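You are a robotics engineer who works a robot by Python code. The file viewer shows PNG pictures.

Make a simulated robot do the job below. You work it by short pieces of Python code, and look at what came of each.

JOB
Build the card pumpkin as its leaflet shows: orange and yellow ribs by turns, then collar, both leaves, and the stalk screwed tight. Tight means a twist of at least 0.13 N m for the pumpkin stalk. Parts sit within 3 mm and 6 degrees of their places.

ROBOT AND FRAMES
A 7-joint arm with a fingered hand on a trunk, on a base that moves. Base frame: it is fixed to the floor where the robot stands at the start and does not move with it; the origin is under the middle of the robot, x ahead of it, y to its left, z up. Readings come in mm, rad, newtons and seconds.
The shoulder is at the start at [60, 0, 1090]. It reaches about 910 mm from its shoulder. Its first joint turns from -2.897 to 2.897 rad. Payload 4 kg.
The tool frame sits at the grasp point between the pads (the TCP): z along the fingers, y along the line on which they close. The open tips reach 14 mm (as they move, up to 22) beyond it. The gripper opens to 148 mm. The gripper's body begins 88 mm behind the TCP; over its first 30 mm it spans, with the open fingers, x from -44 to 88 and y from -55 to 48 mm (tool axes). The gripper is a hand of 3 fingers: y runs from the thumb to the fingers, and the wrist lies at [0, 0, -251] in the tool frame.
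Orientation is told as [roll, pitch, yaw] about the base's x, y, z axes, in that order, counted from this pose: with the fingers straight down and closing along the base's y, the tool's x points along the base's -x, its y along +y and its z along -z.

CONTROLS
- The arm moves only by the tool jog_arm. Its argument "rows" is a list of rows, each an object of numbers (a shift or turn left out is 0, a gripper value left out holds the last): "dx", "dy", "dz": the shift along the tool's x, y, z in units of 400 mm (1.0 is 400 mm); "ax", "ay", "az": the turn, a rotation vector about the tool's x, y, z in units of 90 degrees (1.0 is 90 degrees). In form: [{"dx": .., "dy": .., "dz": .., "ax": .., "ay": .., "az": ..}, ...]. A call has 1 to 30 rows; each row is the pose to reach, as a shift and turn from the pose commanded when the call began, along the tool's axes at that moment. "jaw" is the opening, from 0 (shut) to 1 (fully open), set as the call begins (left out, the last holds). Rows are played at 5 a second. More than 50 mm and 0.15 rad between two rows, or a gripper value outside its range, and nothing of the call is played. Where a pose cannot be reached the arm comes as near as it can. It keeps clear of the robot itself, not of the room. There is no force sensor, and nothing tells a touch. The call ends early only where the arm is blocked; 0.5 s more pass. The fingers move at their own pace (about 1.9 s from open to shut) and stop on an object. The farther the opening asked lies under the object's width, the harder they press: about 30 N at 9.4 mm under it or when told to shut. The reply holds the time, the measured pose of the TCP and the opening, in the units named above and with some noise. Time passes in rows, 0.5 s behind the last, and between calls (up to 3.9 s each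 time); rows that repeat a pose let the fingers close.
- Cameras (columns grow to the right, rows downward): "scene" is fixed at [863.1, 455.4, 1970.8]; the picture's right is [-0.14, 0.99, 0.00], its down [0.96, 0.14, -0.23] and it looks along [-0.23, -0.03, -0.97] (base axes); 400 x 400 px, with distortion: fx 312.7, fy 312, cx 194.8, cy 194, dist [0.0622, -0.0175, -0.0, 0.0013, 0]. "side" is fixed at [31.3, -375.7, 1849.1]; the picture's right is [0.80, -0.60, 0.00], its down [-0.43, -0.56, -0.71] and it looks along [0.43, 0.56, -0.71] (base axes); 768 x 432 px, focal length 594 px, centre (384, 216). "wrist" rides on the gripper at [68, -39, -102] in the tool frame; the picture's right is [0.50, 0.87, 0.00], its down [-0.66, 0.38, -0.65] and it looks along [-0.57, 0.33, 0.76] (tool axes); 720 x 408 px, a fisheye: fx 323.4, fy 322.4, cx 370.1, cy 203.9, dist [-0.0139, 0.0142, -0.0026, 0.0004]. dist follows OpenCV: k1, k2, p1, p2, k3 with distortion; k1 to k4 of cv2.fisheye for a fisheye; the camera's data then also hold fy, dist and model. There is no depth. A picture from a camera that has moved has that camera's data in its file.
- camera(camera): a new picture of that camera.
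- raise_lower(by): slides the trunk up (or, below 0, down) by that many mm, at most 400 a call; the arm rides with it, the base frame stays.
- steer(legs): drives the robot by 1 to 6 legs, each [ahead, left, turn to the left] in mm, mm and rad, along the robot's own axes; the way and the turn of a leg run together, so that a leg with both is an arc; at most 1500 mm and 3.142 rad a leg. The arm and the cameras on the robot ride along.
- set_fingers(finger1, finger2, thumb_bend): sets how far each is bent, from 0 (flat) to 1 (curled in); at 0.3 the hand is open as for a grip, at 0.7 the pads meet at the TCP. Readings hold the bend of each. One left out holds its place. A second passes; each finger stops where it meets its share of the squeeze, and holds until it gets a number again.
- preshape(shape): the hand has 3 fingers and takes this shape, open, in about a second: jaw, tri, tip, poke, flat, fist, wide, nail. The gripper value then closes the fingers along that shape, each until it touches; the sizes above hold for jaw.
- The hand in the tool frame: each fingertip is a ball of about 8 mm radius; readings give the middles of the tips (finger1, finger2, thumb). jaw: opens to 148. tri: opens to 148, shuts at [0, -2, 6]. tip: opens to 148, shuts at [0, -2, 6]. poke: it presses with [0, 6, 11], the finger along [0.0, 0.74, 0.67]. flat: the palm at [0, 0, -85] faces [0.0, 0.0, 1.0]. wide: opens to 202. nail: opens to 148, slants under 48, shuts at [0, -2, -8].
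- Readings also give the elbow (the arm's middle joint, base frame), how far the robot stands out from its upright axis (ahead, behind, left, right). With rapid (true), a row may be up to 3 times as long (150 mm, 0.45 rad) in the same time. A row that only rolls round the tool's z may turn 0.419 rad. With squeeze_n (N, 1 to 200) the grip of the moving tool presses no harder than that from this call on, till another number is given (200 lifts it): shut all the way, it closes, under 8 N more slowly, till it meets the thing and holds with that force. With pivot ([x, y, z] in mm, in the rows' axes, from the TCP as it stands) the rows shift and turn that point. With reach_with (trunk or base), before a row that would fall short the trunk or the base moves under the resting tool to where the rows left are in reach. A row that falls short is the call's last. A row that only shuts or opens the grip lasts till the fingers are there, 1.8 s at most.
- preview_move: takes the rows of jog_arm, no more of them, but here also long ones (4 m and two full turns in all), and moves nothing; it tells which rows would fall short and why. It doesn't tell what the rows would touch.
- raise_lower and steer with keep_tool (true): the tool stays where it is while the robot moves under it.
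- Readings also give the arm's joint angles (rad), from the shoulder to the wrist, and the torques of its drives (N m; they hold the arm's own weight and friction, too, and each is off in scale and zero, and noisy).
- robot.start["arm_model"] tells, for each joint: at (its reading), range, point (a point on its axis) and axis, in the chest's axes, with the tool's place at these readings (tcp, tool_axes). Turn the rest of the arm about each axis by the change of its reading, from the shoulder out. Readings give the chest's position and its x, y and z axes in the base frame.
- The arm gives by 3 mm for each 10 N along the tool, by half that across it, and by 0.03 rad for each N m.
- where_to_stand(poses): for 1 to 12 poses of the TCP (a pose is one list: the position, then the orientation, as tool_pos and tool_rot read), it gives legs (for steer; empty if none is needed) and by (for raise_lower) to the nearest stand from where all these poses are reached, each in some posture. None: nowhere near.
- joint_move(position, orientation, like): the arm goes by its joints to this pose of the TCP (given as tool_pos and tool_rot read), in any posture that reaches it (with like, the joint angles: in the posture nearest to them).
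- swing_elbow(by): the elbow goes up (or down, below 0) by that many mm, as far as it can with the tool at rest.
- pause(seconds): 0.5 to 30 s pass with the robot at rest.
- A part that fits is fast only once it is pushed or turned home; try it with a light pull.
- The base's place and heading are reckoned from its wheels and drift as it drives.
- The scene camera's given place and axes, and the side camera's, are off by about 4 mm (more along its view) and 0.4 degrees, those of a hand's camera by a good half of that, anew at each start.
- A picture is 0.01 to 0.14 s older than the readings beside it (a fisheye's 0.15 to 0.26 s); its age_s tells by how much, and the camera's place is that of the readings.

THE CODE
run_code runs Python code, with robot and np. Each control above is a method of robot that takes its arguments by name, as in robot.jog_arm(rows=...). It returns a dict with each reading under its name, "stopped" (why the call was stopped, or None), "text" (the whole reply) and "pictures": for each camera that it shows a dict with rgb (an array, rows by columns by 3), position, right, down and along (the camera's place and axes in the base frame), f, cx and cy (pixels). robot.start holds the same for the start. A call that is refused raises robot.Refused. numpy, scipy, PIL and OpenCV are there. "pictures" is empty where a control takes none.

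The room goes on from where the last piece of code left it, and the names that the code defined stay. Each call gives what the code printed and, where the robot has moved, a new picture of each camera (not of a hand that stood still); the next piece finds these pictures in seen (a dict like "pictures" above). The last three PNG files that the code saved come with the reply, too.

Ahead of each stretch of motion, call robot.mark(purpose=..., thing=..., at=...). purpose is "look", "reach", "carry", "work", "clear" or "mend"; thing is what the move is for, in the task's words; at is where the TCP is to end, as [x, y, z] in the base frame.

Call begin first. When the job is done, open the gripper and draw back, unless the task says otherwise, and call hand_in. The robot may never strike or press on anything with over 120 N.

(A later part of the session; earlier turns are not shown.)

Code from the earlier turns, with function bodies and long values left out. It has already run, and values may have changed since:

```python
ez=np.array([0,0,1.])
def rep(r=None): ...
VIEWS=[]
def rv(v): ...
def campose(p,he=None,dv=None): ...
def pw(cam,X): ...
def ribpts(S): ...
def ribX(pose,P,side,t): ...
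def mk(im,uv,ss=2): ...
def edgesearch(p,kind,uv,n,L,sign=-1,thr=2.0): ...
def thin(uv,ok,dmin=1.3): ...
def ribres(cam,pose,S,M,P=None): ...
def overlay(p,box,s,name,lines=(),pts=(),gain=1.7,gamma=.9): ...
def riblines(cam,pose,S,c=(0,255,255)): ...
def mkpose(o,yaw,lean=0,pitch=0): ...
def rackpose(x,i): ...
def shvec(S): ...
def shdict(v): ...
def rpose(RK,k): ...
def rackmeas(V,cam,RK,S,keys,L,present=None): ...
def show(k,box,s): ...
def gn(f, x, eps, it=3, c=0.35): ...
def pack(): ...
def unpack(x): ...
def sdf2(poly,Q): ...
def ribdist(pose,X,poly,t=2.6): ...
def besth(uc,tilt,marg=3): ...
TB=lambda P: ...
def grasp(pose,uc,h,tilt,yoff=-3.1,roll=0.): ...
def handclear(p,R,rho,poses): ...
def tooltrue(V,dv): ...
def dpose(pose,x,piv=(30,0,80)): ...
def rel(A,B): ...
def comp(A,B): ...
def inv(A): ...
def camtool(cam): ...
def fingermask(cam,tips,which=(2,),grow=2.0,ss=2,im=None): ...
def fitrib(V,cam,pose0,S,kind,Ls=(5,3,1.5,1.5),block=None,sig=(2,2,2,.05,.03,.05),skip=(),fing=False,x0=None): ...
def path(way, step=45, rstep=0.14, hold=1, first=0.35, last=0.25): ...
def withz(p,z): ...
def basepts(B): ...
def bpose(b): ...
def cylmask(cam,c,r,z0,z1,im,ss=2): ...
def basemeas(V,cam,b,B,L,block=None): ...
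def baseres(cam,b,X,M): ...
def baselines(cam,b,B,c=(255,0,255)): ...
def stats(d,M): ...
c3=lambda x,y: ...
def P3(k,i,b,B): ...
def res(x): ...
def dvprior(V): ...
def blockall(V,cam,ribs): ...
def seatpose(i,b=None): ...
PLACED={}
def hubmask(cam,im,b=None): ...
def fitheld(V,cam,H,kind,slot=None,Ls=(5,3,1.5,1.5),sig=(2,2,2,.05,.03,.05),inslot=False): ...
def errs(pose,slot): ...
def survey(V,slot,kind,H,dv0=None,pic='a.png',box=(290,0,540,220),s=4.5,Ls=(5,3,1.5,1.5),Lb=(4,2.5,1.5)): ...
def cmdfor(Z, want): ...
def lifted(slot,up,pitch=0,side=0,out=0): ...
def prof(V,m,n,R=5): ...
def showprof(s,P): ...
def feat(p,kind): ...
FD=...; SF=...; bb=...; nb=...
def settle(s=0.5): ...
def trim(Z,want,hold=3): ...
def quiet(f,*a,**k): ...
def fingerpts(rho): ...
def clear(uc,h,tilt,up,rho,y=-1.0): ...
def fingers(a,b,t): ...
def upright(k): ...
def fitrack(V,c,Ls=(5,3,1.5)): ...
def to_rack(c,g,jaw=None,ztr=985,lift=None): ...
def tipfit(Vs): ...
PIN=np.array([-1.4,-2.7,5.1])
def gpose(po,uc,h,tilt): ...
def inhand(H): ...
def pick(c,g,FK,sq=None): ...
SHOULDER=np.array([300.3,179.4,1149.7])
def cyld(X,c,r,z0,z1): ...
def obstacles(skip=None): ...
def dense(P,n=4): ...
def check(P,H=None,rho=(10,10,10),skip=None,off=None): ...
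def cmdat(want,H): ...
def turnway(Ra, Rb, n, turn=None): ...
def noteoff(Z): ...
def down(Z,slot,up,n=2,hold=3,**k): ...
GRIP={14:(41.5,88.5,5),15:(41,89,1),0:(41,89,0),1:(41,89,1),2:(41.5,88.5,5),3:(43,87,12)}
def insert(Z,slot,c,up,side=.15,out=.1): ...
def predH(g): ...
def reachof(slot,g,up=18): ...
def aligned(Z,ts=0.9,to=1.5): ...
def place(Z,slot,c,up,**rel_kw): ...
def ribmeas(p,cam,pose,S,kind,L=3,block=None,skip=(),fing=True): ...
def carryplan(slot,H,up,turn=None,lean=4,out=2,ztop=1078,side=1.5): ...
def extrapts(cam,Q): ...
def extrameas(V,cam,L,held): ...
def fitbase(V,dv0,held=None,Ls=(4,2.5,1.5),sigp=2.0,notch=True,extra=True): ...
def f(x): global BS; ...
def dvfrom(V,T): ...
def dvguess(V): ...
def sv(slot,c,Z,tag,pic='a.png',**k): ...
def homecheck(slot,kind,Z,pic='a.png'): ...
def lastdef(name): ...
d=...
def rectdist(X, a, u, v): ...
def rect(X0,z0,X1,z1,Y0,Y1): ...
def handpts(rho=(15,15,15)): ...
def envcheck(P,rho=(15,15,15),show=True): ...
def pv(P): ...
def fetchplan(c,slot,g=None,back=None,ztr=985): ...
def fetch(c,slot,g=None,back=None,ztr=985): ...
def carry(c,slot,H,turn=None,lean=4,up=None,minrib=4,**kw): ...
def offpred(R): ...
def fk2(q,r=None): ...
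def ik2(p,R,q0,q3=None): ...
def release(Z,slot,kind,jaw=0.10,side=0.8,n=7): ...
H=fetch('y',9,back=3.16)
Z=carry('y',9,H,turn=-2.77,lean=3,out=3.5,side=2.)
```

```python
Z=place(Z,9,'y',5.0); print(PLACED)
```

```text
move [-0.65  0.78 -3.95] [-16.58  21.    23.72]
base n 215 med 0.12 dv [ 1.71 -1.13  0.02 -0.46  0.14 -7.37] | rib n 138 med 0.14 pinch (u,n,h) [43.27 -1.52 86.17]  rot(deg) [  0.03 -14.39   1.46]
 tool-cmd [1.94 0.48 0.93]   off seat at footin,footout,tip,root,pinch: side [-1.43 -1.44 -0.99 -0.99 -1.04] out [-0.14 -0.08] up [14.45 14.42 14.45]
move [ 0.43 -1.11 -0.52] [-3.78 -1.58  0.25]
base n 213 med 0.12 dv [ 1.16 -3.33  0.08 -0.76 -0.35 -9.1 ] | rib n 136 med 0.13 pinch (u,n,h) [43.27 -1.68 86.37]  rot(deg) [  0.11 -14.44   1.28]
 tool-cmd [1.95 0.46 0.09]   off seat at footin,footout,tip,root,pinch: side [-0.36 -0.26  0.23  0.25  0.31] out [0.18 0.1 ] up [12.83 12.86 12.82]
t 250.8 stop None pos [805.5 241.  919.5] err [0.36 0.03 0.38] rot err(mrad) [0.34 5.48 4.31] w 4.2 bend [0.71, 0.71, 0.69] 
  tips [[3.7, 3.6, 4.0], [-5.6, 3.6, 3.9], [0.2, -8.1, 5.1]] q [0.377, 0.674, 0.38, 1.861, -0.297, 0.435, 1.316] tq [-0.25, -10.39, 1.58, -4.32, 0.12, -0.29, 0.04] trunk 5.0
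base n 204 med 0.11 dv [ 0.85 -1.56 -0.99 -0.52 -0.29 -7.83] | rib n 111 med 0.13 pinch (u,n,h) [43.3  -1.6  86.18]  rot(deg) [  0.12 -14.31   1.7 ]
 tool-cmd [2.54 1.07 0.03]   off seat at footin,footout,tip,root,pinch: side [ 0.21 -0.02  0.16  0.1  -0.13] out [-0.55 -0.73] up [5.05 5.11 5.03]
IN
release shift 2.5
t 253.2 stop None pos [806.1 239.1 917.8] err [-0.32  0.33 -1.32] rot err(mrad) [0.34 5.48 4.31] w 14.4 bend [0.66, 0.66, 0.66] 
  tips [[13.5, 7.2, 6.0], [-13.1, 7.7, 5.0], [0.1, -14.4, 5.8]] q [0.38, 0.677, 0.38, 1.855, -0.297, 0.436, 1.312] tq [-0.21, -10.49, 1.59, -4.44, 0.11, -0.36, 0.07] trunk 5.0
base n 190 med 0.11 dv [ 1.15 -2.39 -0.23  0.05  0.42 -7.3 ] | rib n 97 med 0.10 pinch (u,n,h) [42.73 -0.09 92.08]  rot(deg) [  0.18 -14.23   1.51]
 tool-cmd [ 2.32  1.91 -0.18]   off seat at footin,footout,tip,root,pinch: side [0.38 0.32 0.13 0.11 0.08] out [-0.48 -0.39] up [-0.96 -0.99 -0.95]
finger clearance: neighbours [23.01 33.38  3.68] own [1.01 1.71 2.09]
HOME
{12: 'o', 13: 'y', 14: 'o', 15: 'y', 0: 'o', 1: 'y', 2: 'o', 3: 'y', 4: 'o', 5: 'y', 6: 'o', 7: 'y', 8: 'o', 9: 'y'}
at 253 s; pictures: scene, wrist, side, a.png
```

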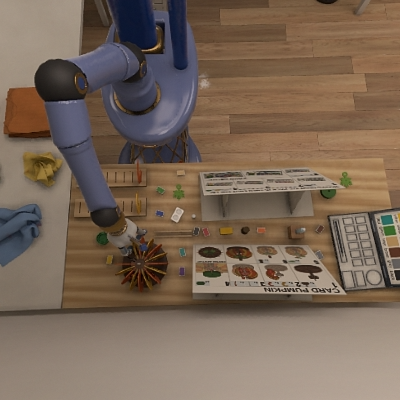

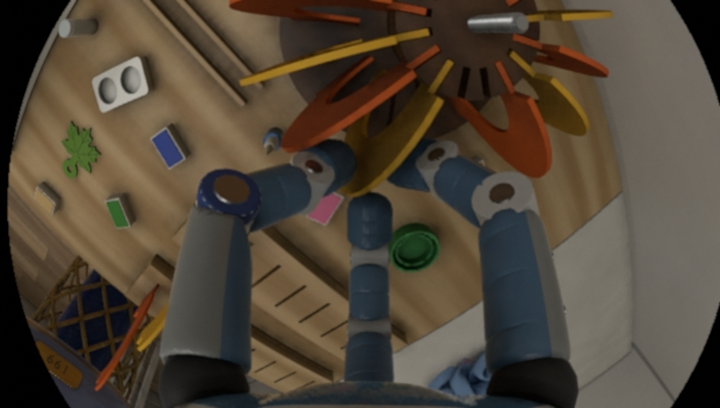

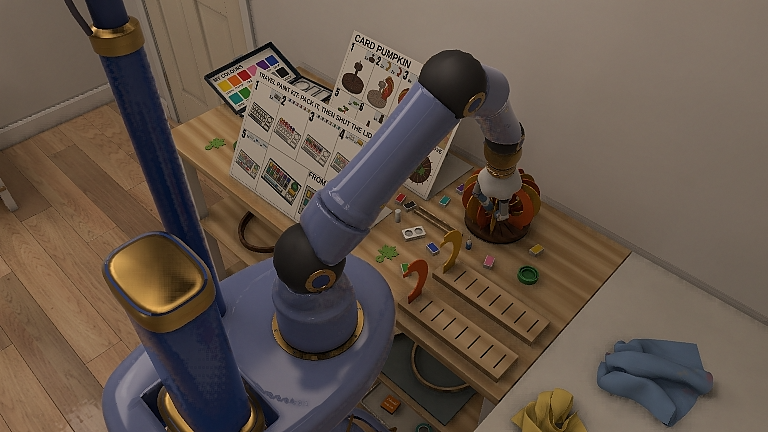

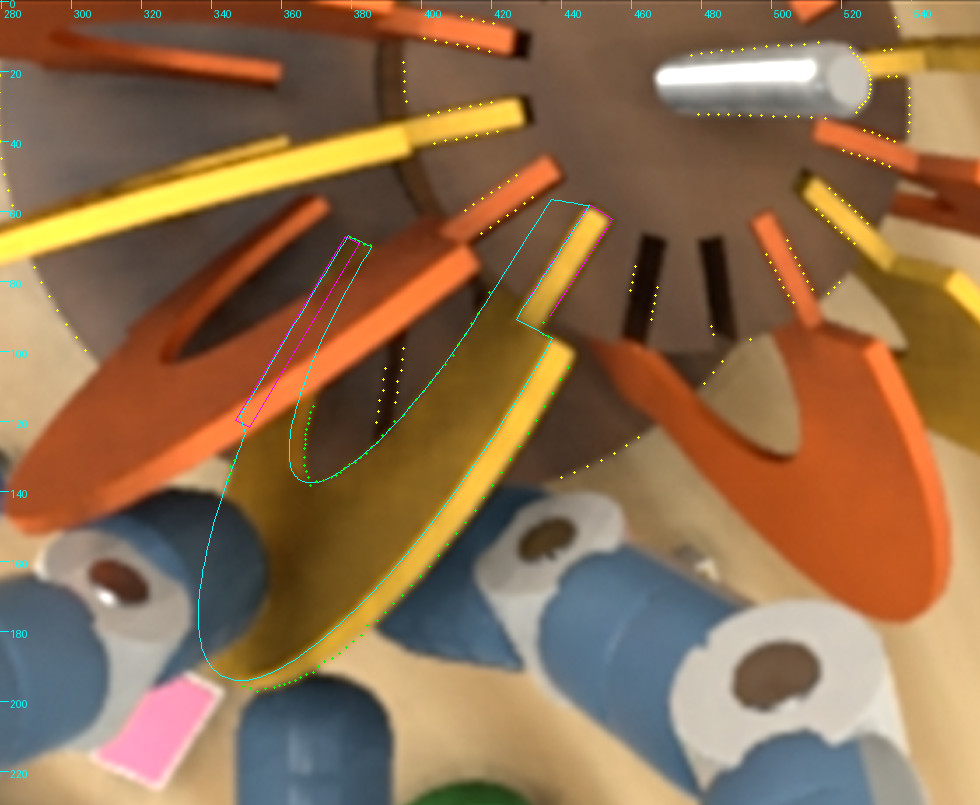

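```python
H=fetch('o',10,back=2.77); Z=carry('o',10,H,turn=-2.38,lean=3,out=3.5,side=1.5)
```

```text
rows 28 reach 456 {('hand', 'placed'): (1.6, 920), ('hand', 'hub'): (21.9, 920), ('hand', 'rack'): (13.9, 951)}
room {'pumpkin leaflet': 150, 'paint leaflet': 152, 'wall': 178}
rack fit: own inliers 152 n 161 med 0.26 leans [3.32] tool-cmd [-3.86 -2.83  2.28] [-2.82 -1.29  3.6 ]
t 261.1 stop None pos [577.  221.1 905.2] err [-0.25 -0.38 -0.95] rot err(mrad) [-3.74 -1.49 -2.85] w 1.7 bend [0.71, 0.7, 0.69] 
  tips [[5.2, 4.4, 4.7], [-6.7, 4.4, 5.5], [0.2, -9.2, 6.2]] q [0.876, 0.895, 1.07, 2.194, -0.838, 1.059, -0.784] tq [-0.51, -7.79, 3.85, -2.08, 0.32, 0.22, 0.1] trunk 5.0
rows 29 reach 501 {('hand', 'rack'): (19.6, 908), ('hand', 'hub'): (29.4, 930), ('rib', 'rack'): (29.6, 1067), ('rib', 'hub'): (6.0, 930), ('hand', 'placed'): (8.8, 930), ('rib', 'placed'): (7.4, 930)}
room {'pumpkin leaflet': 186, 'paint leaflet': 157, 'wall': 173}
t 267.1 stop None pos [822.9 220.3 931. ] err [-1.48  1.28  1.22] rot err(mrad) [0.65 0.52 1.15] w 1.9 bend [0.71, 0.71, 0.69] 
  tips [[4.6, 3.9, 4.4], [-4.0, 3.7, 3.8], [-0.5, -7.0, 4.6]] q [0.705, 0.78, 0.66, 1.787, -0.284, 0.504, 0.785] tq [-0.31, -10.81, 3.13, -4.39, 0.24, -0.28, 0.04] trunk 5.0
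base n 219 med 0.10 dv [ 1.54 -1.69 -0.67  0.1   0.49 -6.99] | rib n 122 med 0.13 pinch (u,n,h) [44.33 -2.06 82.25]  rot(deg) [ -0.09 -21.62   1.38]
 tool-cmd [-0.04  1.92  1.66]   off seat at footin,footout,tip,root,pinch: side [-1.05 -2.06 -0.01 -0.28 -1.39] out [ 0.11 -1.  ] up [20.92 21.34 20.77]
at 267 s; pictures: scene, wrist, side, a.png
```

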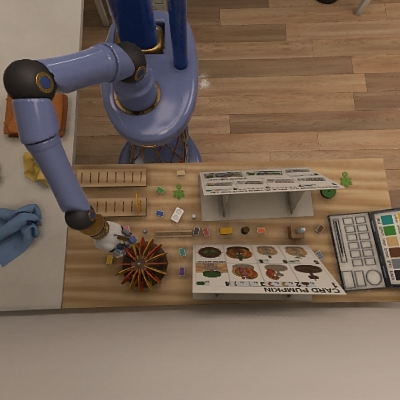

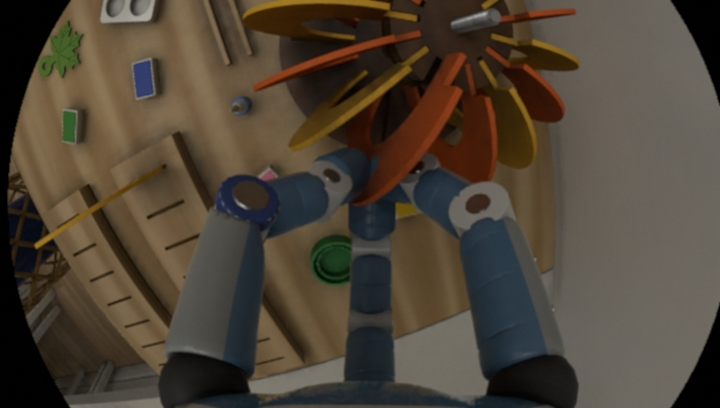

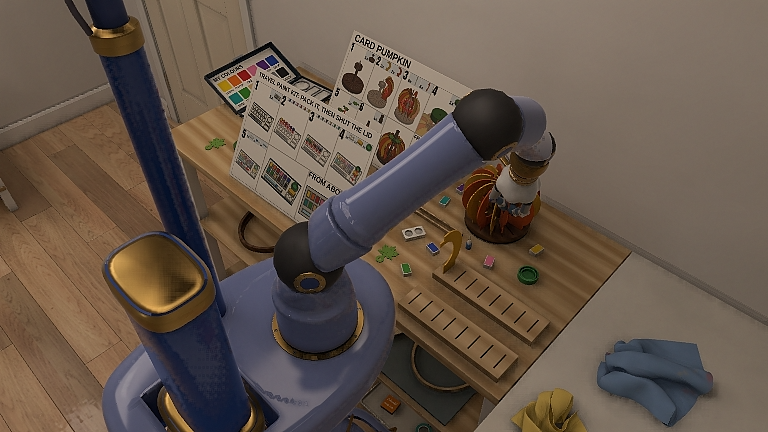

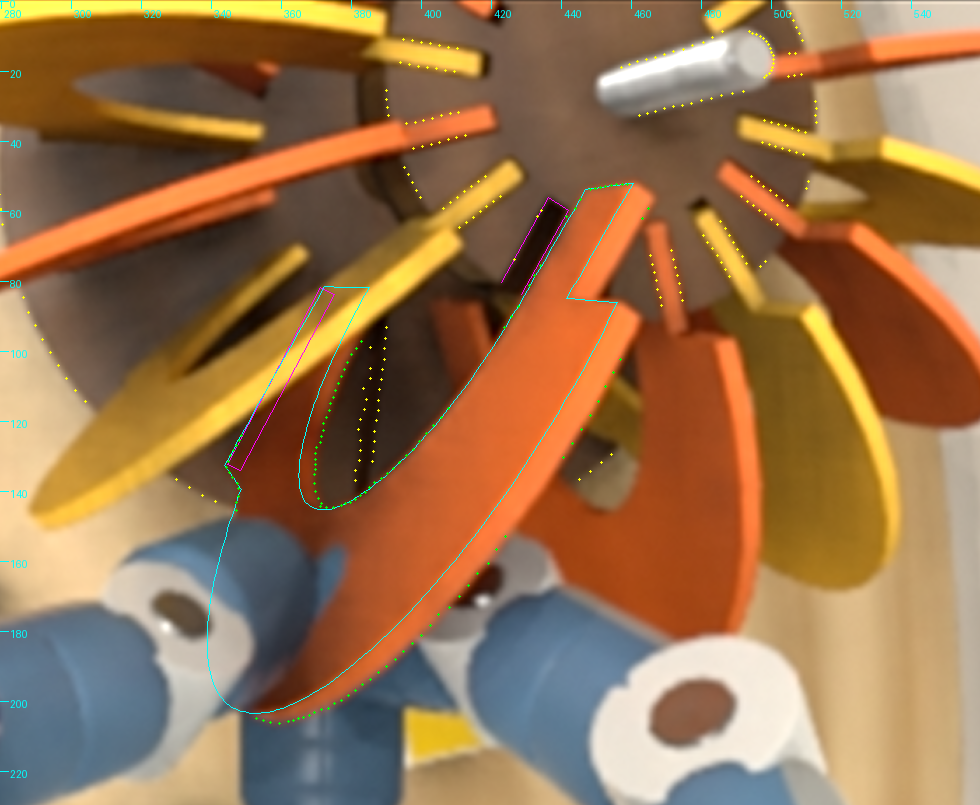

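```python
Z=place(Z,10,'o',5.0); print(PLACED)
```

```text
move [ 0.78 -1.83 -7.49] [  4.51 -11.46  25.14]
base n 199 med 0.11 dv [ 0.74 -1.23  0.22  0.06 -0.1  -5.75] | rib n 127 med 0.11 pinch (u,n,h) [44.33 -2.06 82.36]  rot(deg) [ -0.01 -21.65   1.46]
 tool-cmd [0.61 1.79 1.25]   off seat at footin,footout,tip,root,pinch: side [0.56 0.6  0.76 0.78 0.8 ] out [ 0.39 -0.27] up [13.09 13.34 13.  ]
t 269.5 stop None pos [823.6 217.5 912.7] err [-0.85  0.16 -1.22] rot err(mrad) [1.26 0.6  2.68] w 1.9 bend [0.71, 0.71, 0.69] 
  tips [[4.6, 3.9, 4.4], [-4.0, 3.7, 3.8], [-0.5, -7.0, 4.6]] q [0.719, 0.824, 0.658, 1.792, -0.298, 0.459, 0.742] tq [-0.26, -10.57, 3.51, -4.08, 0.25, -0.32, 0.04] trunk 5.0
base n 169 med 0.12 dv [ 1.95 -2.35 -0.78  0.06  0.07 -6.07] | rib n 106 med 0.12 pinch (u,n,h) [44.38 -2.03 82.17]  rot(deg) [ -0.14 -21.64   1.54]
 tool-cmd [-0.19  1.13 -0.06]   off seat at footin,footout,tip,root,pinch: side [-0.14 -0.17 -0.08 -0.09 -0.13] out [0.42 1.11] up [4.17 3.91 4.26]
IN
release shift 3.0
t 271.0 stop None pos [826.4 214.9 914.8] err [-0.4  -0.64  0.88] rot err(mrad) [1.26 0.6  2.68] w 14.7 bend [0.66, 0.66, 0.66] 
  tips [[13.3, 8.0, 6.2], [-12.4, 7.7, 6.3], [-1.2, -14.8, 5.9]] q [0.717, 0.829, 0.658, 1.778, -0.297, 0.471, 0.738] tq [-0.1, -10.7, 3.34, -3.96, 0.26, -0.36, 0.08] trunk 5.0
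base n 155 med 0.13 dv [ 1.77 -1.23 -0.35  0.3   0.09 -4.21] | rib n 97 med 0.11 pinch (u,n,h) [44.74  0.92 88.5 ]  rot(deg) [  0.16 -21.86   0.89]
 tool-cmd [0.95 1.77 1.04]   off seat at footin,footout,tip,root,pinch: side [-0.4   0.07 -0.26 -0.13  0.34] out [-0.97 -0.51] up [-1.14 -1.32 -1.08]
finger clearance: neighbours [16.33 34.65  5.86] own [2.27 2.21 1.53]
HOME
{12: 'o', 13: 'y', 14: 'o', 15: 'y', 0: 'o', 1: 'y', 2: 'o', 3: 'y', 4: 'o', 5: 'y', 6: 'o', 7: 'y', 8: 'o', 9: 'y', 10: 'o'}
at 271 s; pictures: scene, wrist, side, a.png
```

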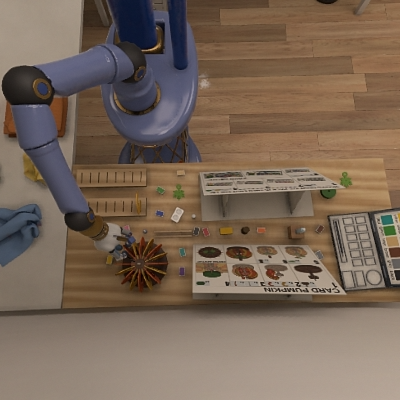

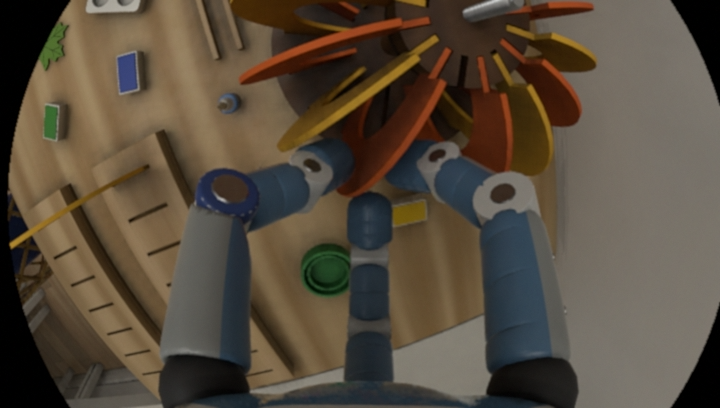

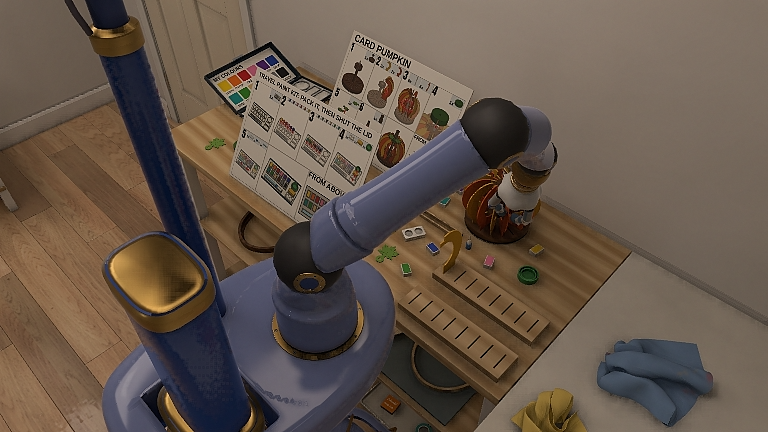

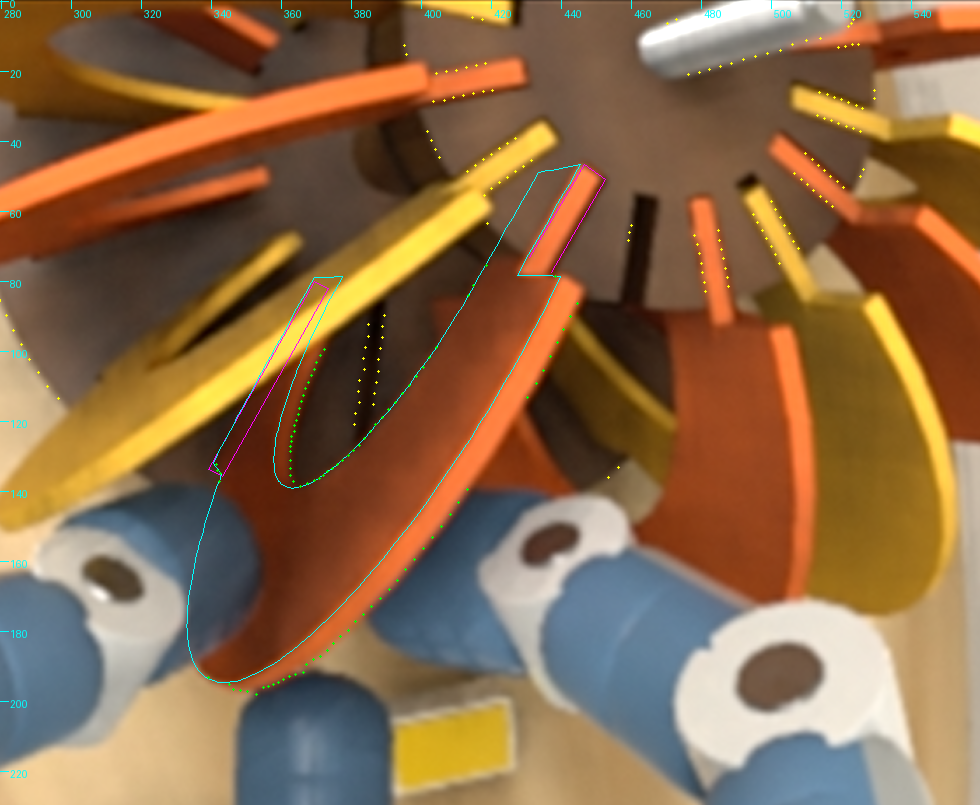

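```python
import matplotlib; matplotlib.use('Agg'); import matplotlib.pyplot as plt
P0=ribpts(SF)[0]; print(P0.shape, SF)
nb=[seatpose(i) for i in PLACED]
opts=[(45.5,86,30),(47,85,35),(47,85,40),(48,83,45),(49,82,45),(50,80,45),(50,80,50)]
for g in opts:
    Hh=predH(g); T=comp(lifted(11,4.5),inv(Hh)); y=T[1][:,1]; Tp=T[0]+T[1]@(PIN-[0,-3.1,5.6]); s=seatpose(11)[1][:,1]
    a=handclear(Tp,T[1],(7,7,8),nb); out=[a.round(1)]
    for rho,sh in (((15,15,15),2.8),((15,15,15),1.5),((13,13,13),1.5)):
        out.append(handclear(Tp+sh*s,T[1],rho,nb).round(1))
    pc,Rc=cmdat(lifted(11,18),Hh)
    print(g,out,'reach',round(reachof(11,g)),'env',envcheck([(pc,Rc)]*2,show=False),'pick reach',round(np.linalg.norm(gpose(upright(('y',7)),*g)[0]-251*gpose(upright(('y',7)),*g)[1][:,2]-SHOULDER)))
fig,ax=plt.subplots(figsize=(6,8)); ax.plot(P0[:,0],P0[:,1],'.',ms=2)
for g in opts:
    t=np.radians(g[2]); d=np.array([np.cos(t),-np.sin(t)]); ax.plot(*(np.array(g[:2])+np.outer([-4.5,0,4.5],d)).T,'o-',label=str(g))
ax.set_aspect('equal'); ax.legend(); fig.savefig('a.png',dpi=90)
d=lastdef('campose'); print(d); print(lastdef('fitbase')[1])
```

```text
Traceback (most recent call last):
  File "code103", line 1, in <module>
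    import matplotlib; matplotlib.use('Agg'); import matplotlib.pyplot as plt
    ^^^^^^^^^^^^^^^^^
ModuleNotFoundError: No module named 'matplotlib'
at 271 s; pictures: none, as the robot has not moved
```

```python
import cv2
P0=ribpts(SF)[0]; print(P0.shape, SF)
nb=[seatpose(i) for i in PLACED]
opts=[(45.5,86,30),(47,85,35),(47,85,40),(48,83,45),(49,82,45),(50,80,45),(50,80,50)]
for g in opts:
    Hh=predH(g); T=comp(lifted(11,4.5),inv(Hh)); y=T[1][:,1]; Tp=T[0]+T[1]@(PIN-[0,-3.1,5.6]); s=seatpose(11)[1][:,1]
    a=handclear(Tp,T[1],(7,7,8),nb); out=[a.round(1)]
    for rho,sh in (((15,15,15),2.8),((15,15,15),1.5),((13,13,13),1.5)):
        out.append(handclear(Tp+sh*s,T[1],rho,nb).round(1))
    pc,Rc=cmdat(lifted(11,18),Hh); gp=gpose(upright(('y',7)),*g)
    print(g,out,'reach',round(reachof(11,g)),'env',envcheck([(pc,Rc)]*2,show=False),'pick reach',round(np.linalg.norm(gp[0]-251*gp[1][:,2]-SHOULDER)))
im=np.full((900,600,3),255,np.uint8); f=lambda p:(int(100+6*p[0]),int(780-6*p[1]))
for p in P0: cv2.circle(im,f(p),2,(0,0,0),-1)
for j,g in enumerate(opts):
    t=np.radians(g[2]); d=np.array([np.cos(t),-np.sin(t)])
    for q in np.array(g[:2])+np.outer([-4.5,0,4.5],d): cv2.circle(im,f(q),3,(40*j,0,255-36*j),-1)
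cv2.imwrite('a.png',im)
d=lastdef('campose'); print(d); print(lastdef('fitbase')[1])
```

```text
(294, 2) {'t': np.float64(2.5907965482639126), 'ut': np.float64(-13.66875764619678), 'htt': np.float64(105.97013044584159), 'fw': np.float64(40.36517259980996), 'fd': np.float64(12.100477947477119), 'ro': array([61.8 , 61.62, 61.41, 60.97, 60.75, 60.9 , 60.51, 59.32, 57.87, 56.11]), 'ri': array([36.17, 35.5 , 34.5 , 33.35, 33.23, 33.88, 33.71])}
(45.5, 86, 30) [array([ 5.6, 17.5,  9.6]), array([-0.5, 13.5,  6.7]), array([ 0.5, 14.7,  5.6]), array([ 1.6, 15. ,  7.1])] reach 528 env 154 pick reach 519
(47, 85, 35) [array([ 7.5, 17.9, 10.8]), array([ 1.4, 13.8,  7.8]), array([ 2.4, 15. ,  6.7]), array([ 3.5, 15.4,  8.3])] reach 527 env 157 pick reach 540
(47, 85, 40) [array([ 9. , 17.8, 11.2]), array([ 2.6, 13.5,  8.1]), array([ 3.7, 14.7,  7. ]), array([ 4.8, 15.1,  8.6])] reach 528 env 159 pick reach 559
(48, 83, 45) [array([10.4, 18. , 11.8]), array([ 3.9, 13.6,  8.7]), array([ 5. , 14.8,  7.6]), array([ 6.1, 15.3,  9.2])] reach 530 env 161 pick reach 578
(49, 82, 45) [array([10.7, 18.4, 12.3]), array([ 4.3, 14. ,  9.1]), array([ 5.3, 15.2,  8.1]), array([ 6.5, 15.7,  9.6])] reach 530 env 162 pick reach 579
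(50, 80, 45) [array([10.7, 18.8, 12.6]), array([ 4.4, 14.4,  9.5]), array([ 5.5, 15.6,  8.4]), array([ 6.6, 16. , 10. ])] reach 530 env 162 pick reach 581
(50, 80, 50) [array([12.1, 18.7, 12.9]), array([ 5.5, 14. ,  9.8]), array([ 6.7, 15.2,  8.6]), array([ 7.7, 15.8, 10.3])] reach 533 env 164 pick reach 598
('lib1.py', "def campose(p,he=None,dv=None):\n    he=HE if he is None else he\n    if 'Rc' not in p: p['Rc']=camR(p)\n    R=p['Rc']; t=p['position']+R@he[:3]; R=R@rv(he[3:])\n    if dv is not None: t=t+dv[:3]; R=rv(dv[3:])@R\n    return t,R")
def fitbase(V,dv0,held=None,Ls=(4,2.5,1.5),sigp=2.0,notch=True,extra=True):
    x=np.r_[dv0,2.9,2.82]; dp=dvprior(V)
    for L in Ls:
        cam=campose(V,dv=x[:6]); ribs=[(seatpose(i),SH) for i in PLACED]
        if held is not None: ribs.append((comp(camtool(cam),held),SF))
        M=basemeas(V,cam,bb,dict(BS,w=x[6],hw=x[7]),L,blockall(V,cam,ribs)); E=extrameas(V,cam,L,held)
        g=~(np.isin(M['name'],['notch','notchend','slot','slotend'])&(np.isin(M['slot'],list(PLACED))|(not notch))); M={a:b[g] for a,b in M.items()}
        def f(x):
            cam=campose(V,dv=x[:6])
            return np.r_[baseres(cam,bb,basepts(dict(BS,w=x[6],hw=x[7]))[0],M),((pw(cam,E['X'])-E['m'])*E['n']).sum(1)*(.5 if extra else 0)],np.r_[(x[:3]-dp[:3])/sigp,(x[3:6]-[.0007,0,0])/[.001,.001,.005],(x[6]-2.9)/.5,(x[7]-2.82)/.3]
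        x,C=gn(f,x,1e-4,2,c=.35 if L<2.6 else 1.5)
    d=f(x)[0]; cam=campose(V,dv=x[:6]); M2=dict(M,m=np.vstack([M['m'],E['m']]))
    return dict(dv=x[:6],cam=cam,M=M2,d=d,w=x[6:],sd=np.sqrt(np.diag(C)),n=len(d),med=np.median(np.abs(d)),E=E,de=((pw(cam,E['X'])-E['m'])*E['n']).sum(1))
at 271 s; pictures: a.png
```

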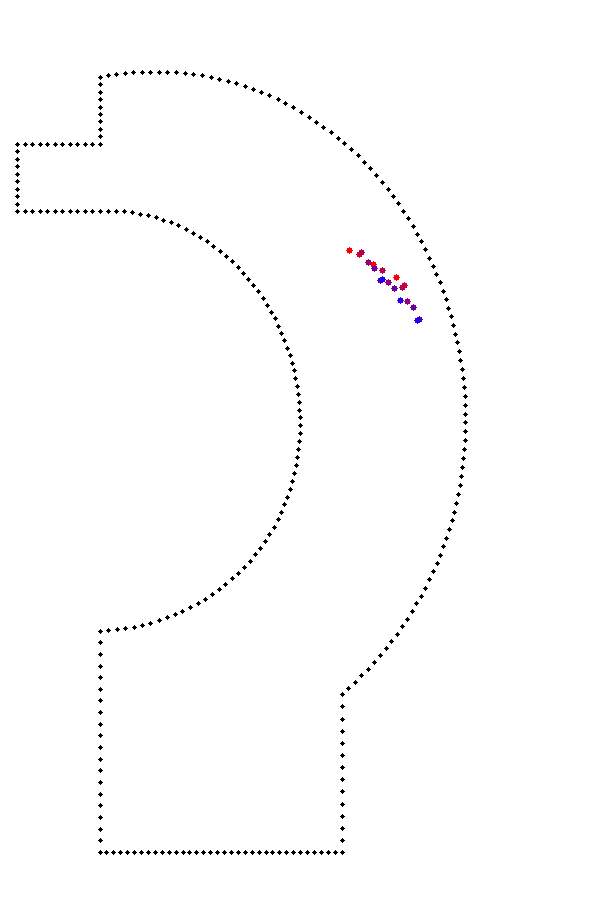

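```python
V=VIEWS[-1] if isinstance(VIEWS,list) else list(VIEWS.values())[-1]
cam=campose(V); T=camtool(cam); CT=rel(T,cam)   # camera in tool
def simview(Tt,ribs,name):
    c=comp(Tt,CT); im=(fingermask(cam,V['r']['fingertips'])>0).astype(np.uint8)[...,None]*np.array([90,60,40],np.uint8); im=np.ascontiguousarray(im)
    for po,col in ribs:
        for sd in(-1,1):
            X=ribX(po,P0,sd,SF['t']); cv2.polylines(im,[np.round(pw(c,X)).astype(np.int32)],True,col,1)
    a=np.linspace(0,2*np.pi,60); 
    for r,z in((27.6,105.5),(3,105.5),(3,135),(72,0)): cv2.polylines(im,[np.round(pw(c,bb[:3]+np.c_[r*np.cos(a),r*np.sin(a),a*0+z])).astype(np.int32)],True,(255,255,255),1)
    return im[:260,200:620]
g=(48,83,45); u=upright(('y',7)); p,R=gpose(u,*g)
ims=[simview((p+42*ez,R),[(u,(0,255,255))],''),simview((p-42*R[:,2],R),[(u,(0,255,255))],'')]
for gg in(g,(47,85,40)):
    Tt=comp(lifted(11,18),inv(predH(gg))); ims.append(simview(Tt,[(seatpose(i),(0,128,255)) for i in(9,10,12,13)]+[(lifted(11,18),(0,255,255))],''))
cv2.imwrite('a.png',cv2.resize(np.vstack([np.hstack(ims[:2]),np.hstack(ims[2:])]),None,fx=1.4,fy=1.4))
print(lastdef('fitrack')[1])
```

```text
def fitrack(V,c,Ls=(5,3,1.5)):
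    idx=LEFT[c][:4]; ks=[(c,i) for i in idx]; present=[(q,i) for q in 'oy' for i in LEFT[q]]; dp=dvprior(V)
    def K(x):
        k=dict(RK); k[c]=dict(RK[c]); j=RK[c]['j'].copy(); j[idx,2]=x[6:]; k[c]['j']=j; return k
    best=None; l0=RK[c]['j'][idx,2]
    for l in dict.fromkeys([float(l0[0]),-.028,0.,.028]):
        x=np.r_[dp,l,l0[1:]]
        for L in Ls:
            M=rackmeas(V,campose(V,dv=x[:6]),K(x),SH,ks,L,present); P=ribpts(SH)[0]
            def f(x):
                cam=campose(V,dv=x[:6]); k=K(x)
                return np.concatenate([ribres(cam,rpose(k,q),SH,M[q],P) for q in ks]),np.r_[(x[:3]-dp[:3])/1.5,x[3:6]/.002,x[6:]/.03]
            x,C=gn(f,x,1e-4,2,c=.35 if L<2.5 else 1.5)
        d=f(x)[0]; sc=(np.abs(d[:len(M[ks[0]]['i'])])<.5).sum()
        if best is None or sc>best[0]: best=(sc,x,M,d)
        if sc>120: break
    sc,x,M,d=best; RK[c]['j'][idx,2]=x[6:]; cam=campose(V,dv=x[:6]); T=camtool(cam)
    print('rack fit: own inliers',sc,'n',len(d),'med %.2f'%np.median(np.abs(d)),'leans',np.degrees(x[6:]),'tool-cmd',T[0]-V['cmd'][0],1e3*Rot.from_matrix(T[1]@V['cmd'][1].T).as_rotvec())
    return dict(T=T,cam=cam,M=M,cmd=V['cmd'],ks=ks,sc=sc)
at 271 s; pictures: a.png
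```

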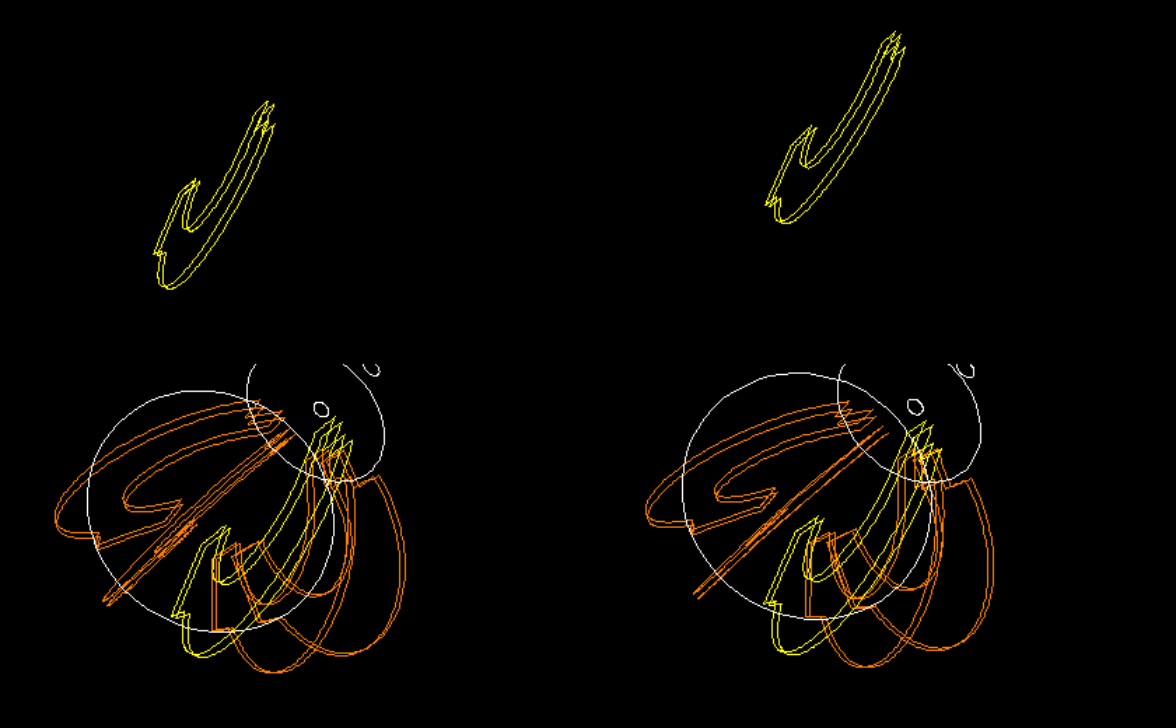

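```python
GRIP[11]=(48,83.5,45)
H=fetch('y',11,back=2.38); Z=carry('y',11,H,turn=-1.98,lean=2,out=3.5,side=0.)
```

```text
rows 25 reach 581 {('hand', 'placed'): (1.7, 916), ('hand', 'hub'): (25.8, 916), ('hand', 'rack'): (14.6, 949)}
room {'pumpkin leaflet': 157, 'paint leaflet': 182, 'wall': 105}
rack fit: own inliers 110 n 115 med 0.12 leans [3.1] tool-cmd [-1.47 -1.93  1.47] [-3.67  4.33  6.11]
t 278.5 stop None pos [693.4 239.1 902.3] err [-0.83 -0.04 -1.  ] rot err(mrad) [-4.25 -1.21 -0.86] w 1.6 bend [0.71, 0.7, 0.7] 
  tips [[5.5, 5.2, 4.7], [-5.4, 4.7, 4.6], [-0.3, -8.8, 5.7]] q [0.466, 1.297, 0.899, 1.241, -0.658, 1.763, -1.094] tq [-0.35, -12.69, 4.4, -2.67, 0.58, 0.74, 0.06] trunk 5.0
rows 27 reach 608 {('hand', 'placed'): (11.2, 926), ('hand', 'hub'): (36.4, 926), ('rib', 'hub'): (6.0, 926), ('rib', 'placed'): (7.4, 926)}
room {'pumpkin leaflet': 148, 'paint leaflet': 177, 'wall': 94}
t 284.1 stop None pos [850.1 200.4 924.7] err [-0.69 -0.08  0.2 ] rot err(mrad) [0.74 0.01 3.51] w 1.3 bend [0.73, 0.72, 0.7] 
  tips [[1.0, 5.5, 2.3], [-3.1, 5.4, 4.0], [0.5, -7.0, 5.0]] q [0.922, 1.093, 0.75, 1.511, 0.215, 0.77, -0.25] tq [-0.31, -12.18, 4.35, -3.17, 0.84, 0.18, 0.13] trunk 5.0
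base n 157 med 0.11 dv [ 1.48  0.31 -1.19  0.58 -0.27 -5.56] | rib n 101 med 0.14 pinch (u,n,h) [47.4  -2.62 80.32]  rot(deg) [ -0.97 -43.83   3.83]
 tool-cmd [-0.67  2.36  0.65]   off seat at footin,footout,tip,root,pinch: side [ 2.26 -0.29  4.31  3.63  0.88] out [-4.5  -0.32] up [19.58 18.06 20.01]
at 284 s; pictures: scene, wrist, side, a.png
```

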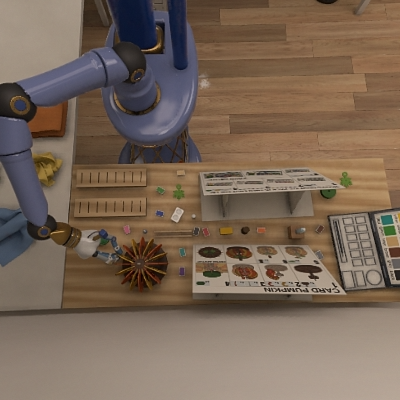

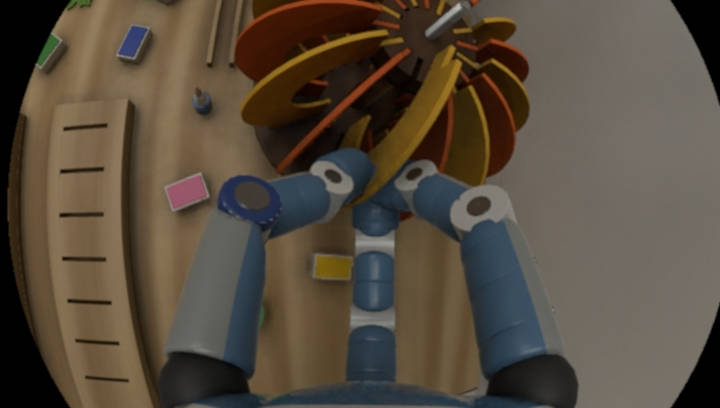

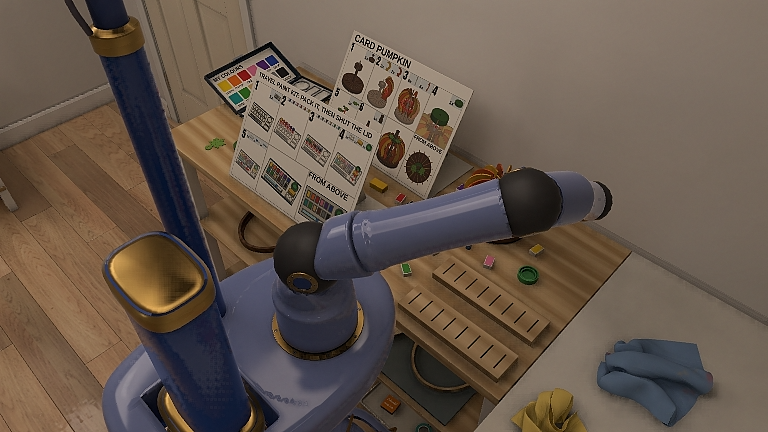

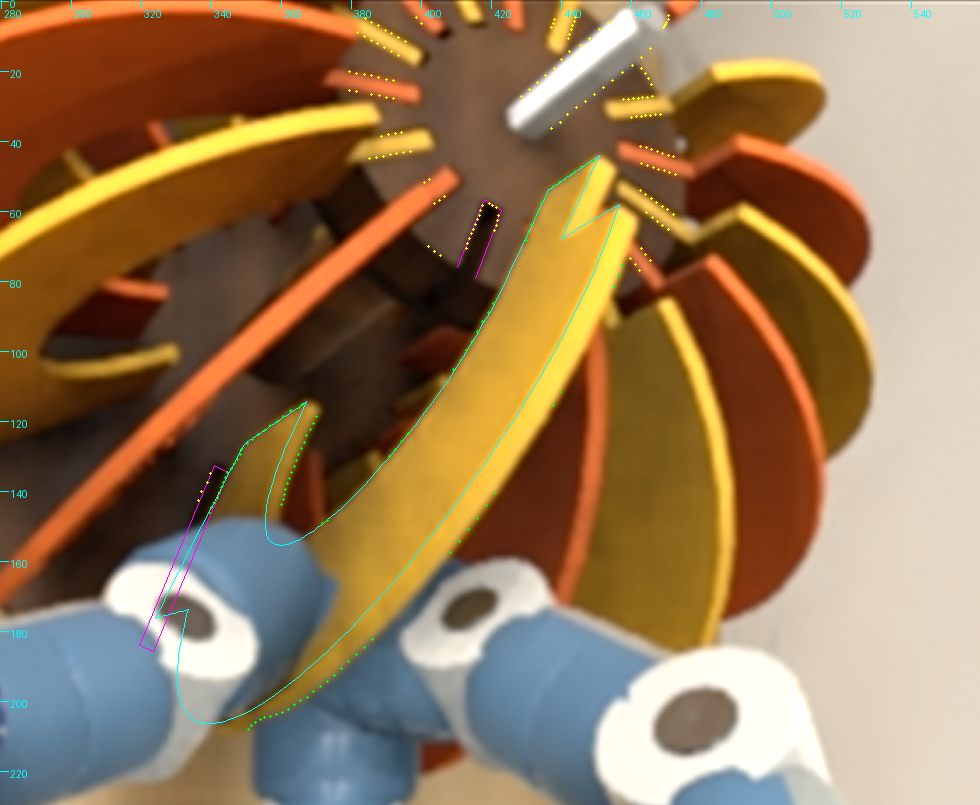

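```python
down(Z,11,FD+1.8,n=1,side=.15,out=.1); Z=sv(11,'y',Z,'trim'); rep()
T=Z['T']; Tp=T[0]+T[1]@(PIN-[0,-3.1,5.6]); s=seatpose(11)[1][:,1]; dn=(Z['E'][0,2]-5)*ez
print('closed',handclear(Tp-dn,T[1],(6,6,7),nb),'open',handclear(Tp-dn+2*s,T[1],(15,15,15),nb),'own',handclear(Tp-dn+2*s,T[1],(15,15,15),[seatpose(11)]))
```

```text
move [-0.12 -0.9  -3.62] [-40.23  -2.14  63.38]
base n 154 med 0.11 dv [ 0.15 -0.21 -1.42  0.73  0.07 -7.8 ] | rib n 112 med 0.13 pinch (u,n,h) [47.42 -2.67 80.45]  rot(deg) [ -1.   -43.76   3.87]
 tool-cmd [-1.36  2.73  0.26]   off seat at footin,footout,tip,root,pinch: side [-0.51 -0.61 -0.24 -0.27 -0.39] out [-0.18 -0.16] up [13.49 13.48 13.49]
t 285.0 stop None pos [850.  200.5 920.2] err [-0.67  0.92 -0.68] rot err(mrad) [2.22 3.52 1.  ] w 1.3 bend [0.73, 0.72, 0.7] 
  tips [[1.0, 5.5, 2.3], [-3.1, 5.4, 4.0], [0.5, -7.0, 5.0]] q [0.881, 1.093, 0.724, 1.468, 0.176, 0.82, -0.255] tq [-0.29, -12.16, 4.44, -3.55, 0.86, 0.15, 0.07] trunk 5.0
closed [10.31 18.47 12.06] open [ 4.6  14.26  7.58] own [-0.49  0.85  3.67]
at 285 s; pictures: scene, wrist, side, a.png
```

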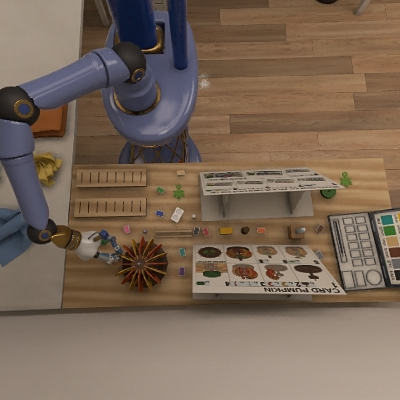

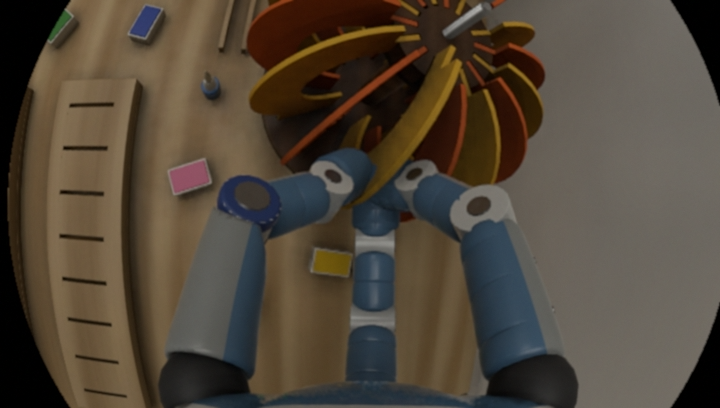

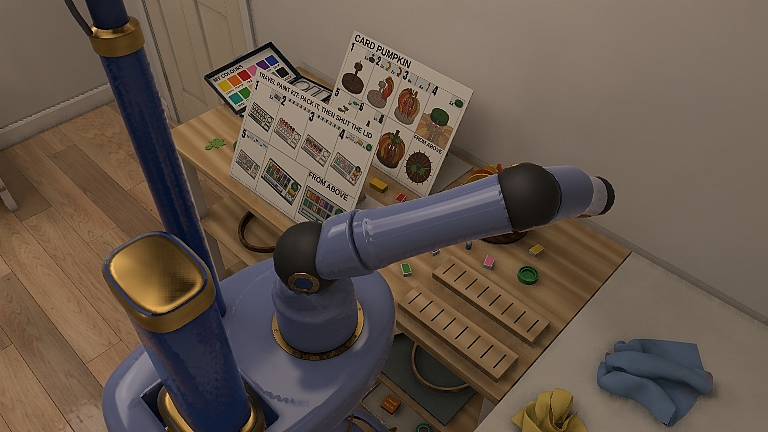

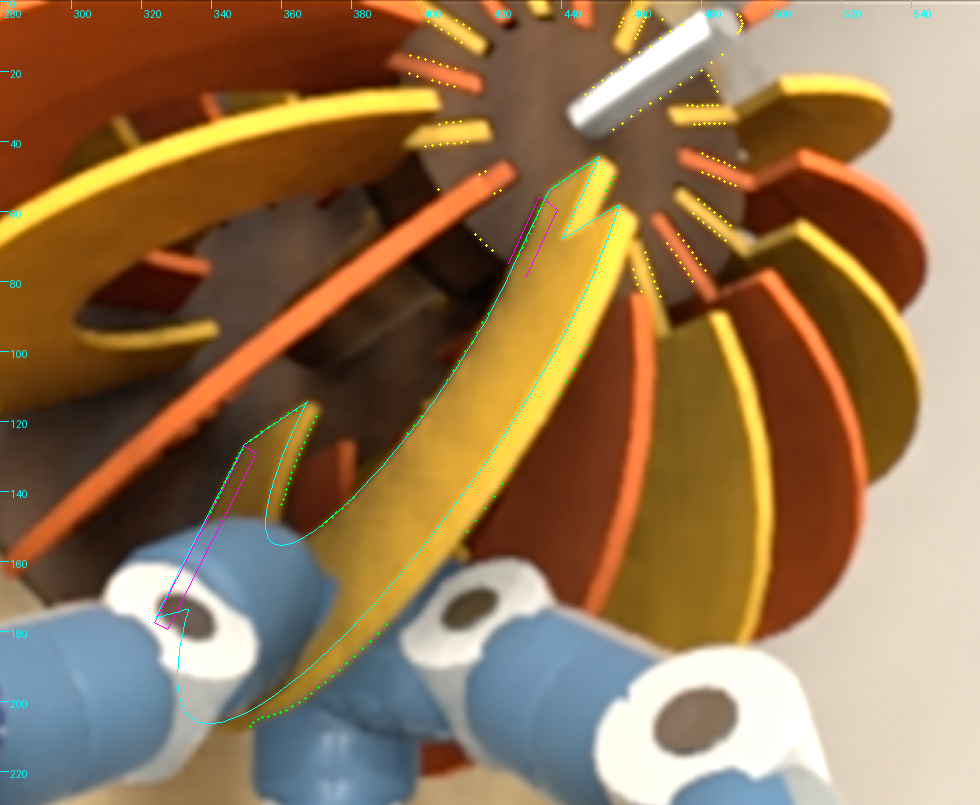

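```python
Z=insert(Z,11,'y',5.0)
if Z['in']: Z=release(Z,11,'y',side=.7)
print(PLACED)
```

```text
t 286.5 stop None pos [851.  199.7 913.6] err [-0.16  0.52  1.19] rot err(mrad) [ 2.96  5.61 -1.49] w 1.3 bend [0.73, 0.72, 0.7] 
  tips [[1.0, 5.5, 2.3], [-3.1, 5.4, 4.0], [0.5, -7.0, 5.0]] q [0.878, 1.112, 0.719, 1.456, 0.173, 0.817, -0.262] tq [0.06, -12.2, 4.3, -3.54, 0.83, 0.04, 0.05] trunk 5.0
base n 112 med 0.12 dv [ 1.85 -0.76 -0.94  0.56  0.   -6.13] | rib n 93 med 0.12 pinch (u,n,h) [47.47 -2.75 80.6 ]  rot(deg) [ -0.7  -43.6    3.41]
 tool-cmd [-0.44  2.23  0.8 ]   off seat at footin,footout,tip,root,pinch: side [0.4  0.7  0.86 0.94 1.21] out [-0.16  0.34] up [5.62 5.43 5.68]
IN
release shift 2.2
t 288.9 stop None pos [852.7 197.3 912.5] err [-0.6  -1.32  0.09] rot err(mrad) [ 2.96  5.61 -1.49] w 14.1 bend [0.66, 0.66, 0.66] 
  tips [[13.3, 8.2, 6.1], [-13.2, 8.6, 5.9], [0.0, -14.3, 5.7]] q [0.874, 1.115, 0.717, 1.442, 0.173, 0.826, -0.26] tq [-0.05, -12.19, 4.36, -3.46, 0.83, 0.19, 0.09] trunk 5.0
base n 116 med 0.11 dv [ 0.02 -1.46 -0.2   0.62  0.01 -6.78] | rib n 98 med 0.10 pinch (u,n,h) [49.29 -0.01 86.99]  rot(deg) [ -0.52 -44.72   2.76]
 tool-cmd [-0.62  0.76  1.72]   off seat at footin,footout,tip,root,pinch: side [-0.26  0.46 -0.18  0.01  0.73] out [ 1.59 -0.17] up [-0.87 -0.21 -1.11]
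finger clearance: neighbours [ 3.91 12.97 10.93] own [1.05 2.2  1.89]
HOME
{12: 'o', 13: 'y', 14: 'o', 15: 'y', 0: 'o', 1: 'y', 2: 'o', 3: 'y', 4: 'o', 5: 'y', 6: 'o', 7: 'y', 8: 'o', 9: 'y', 10: 'o', 11: 'y'}
at 289 s; pictures: scene, wrist, side, a.png
```

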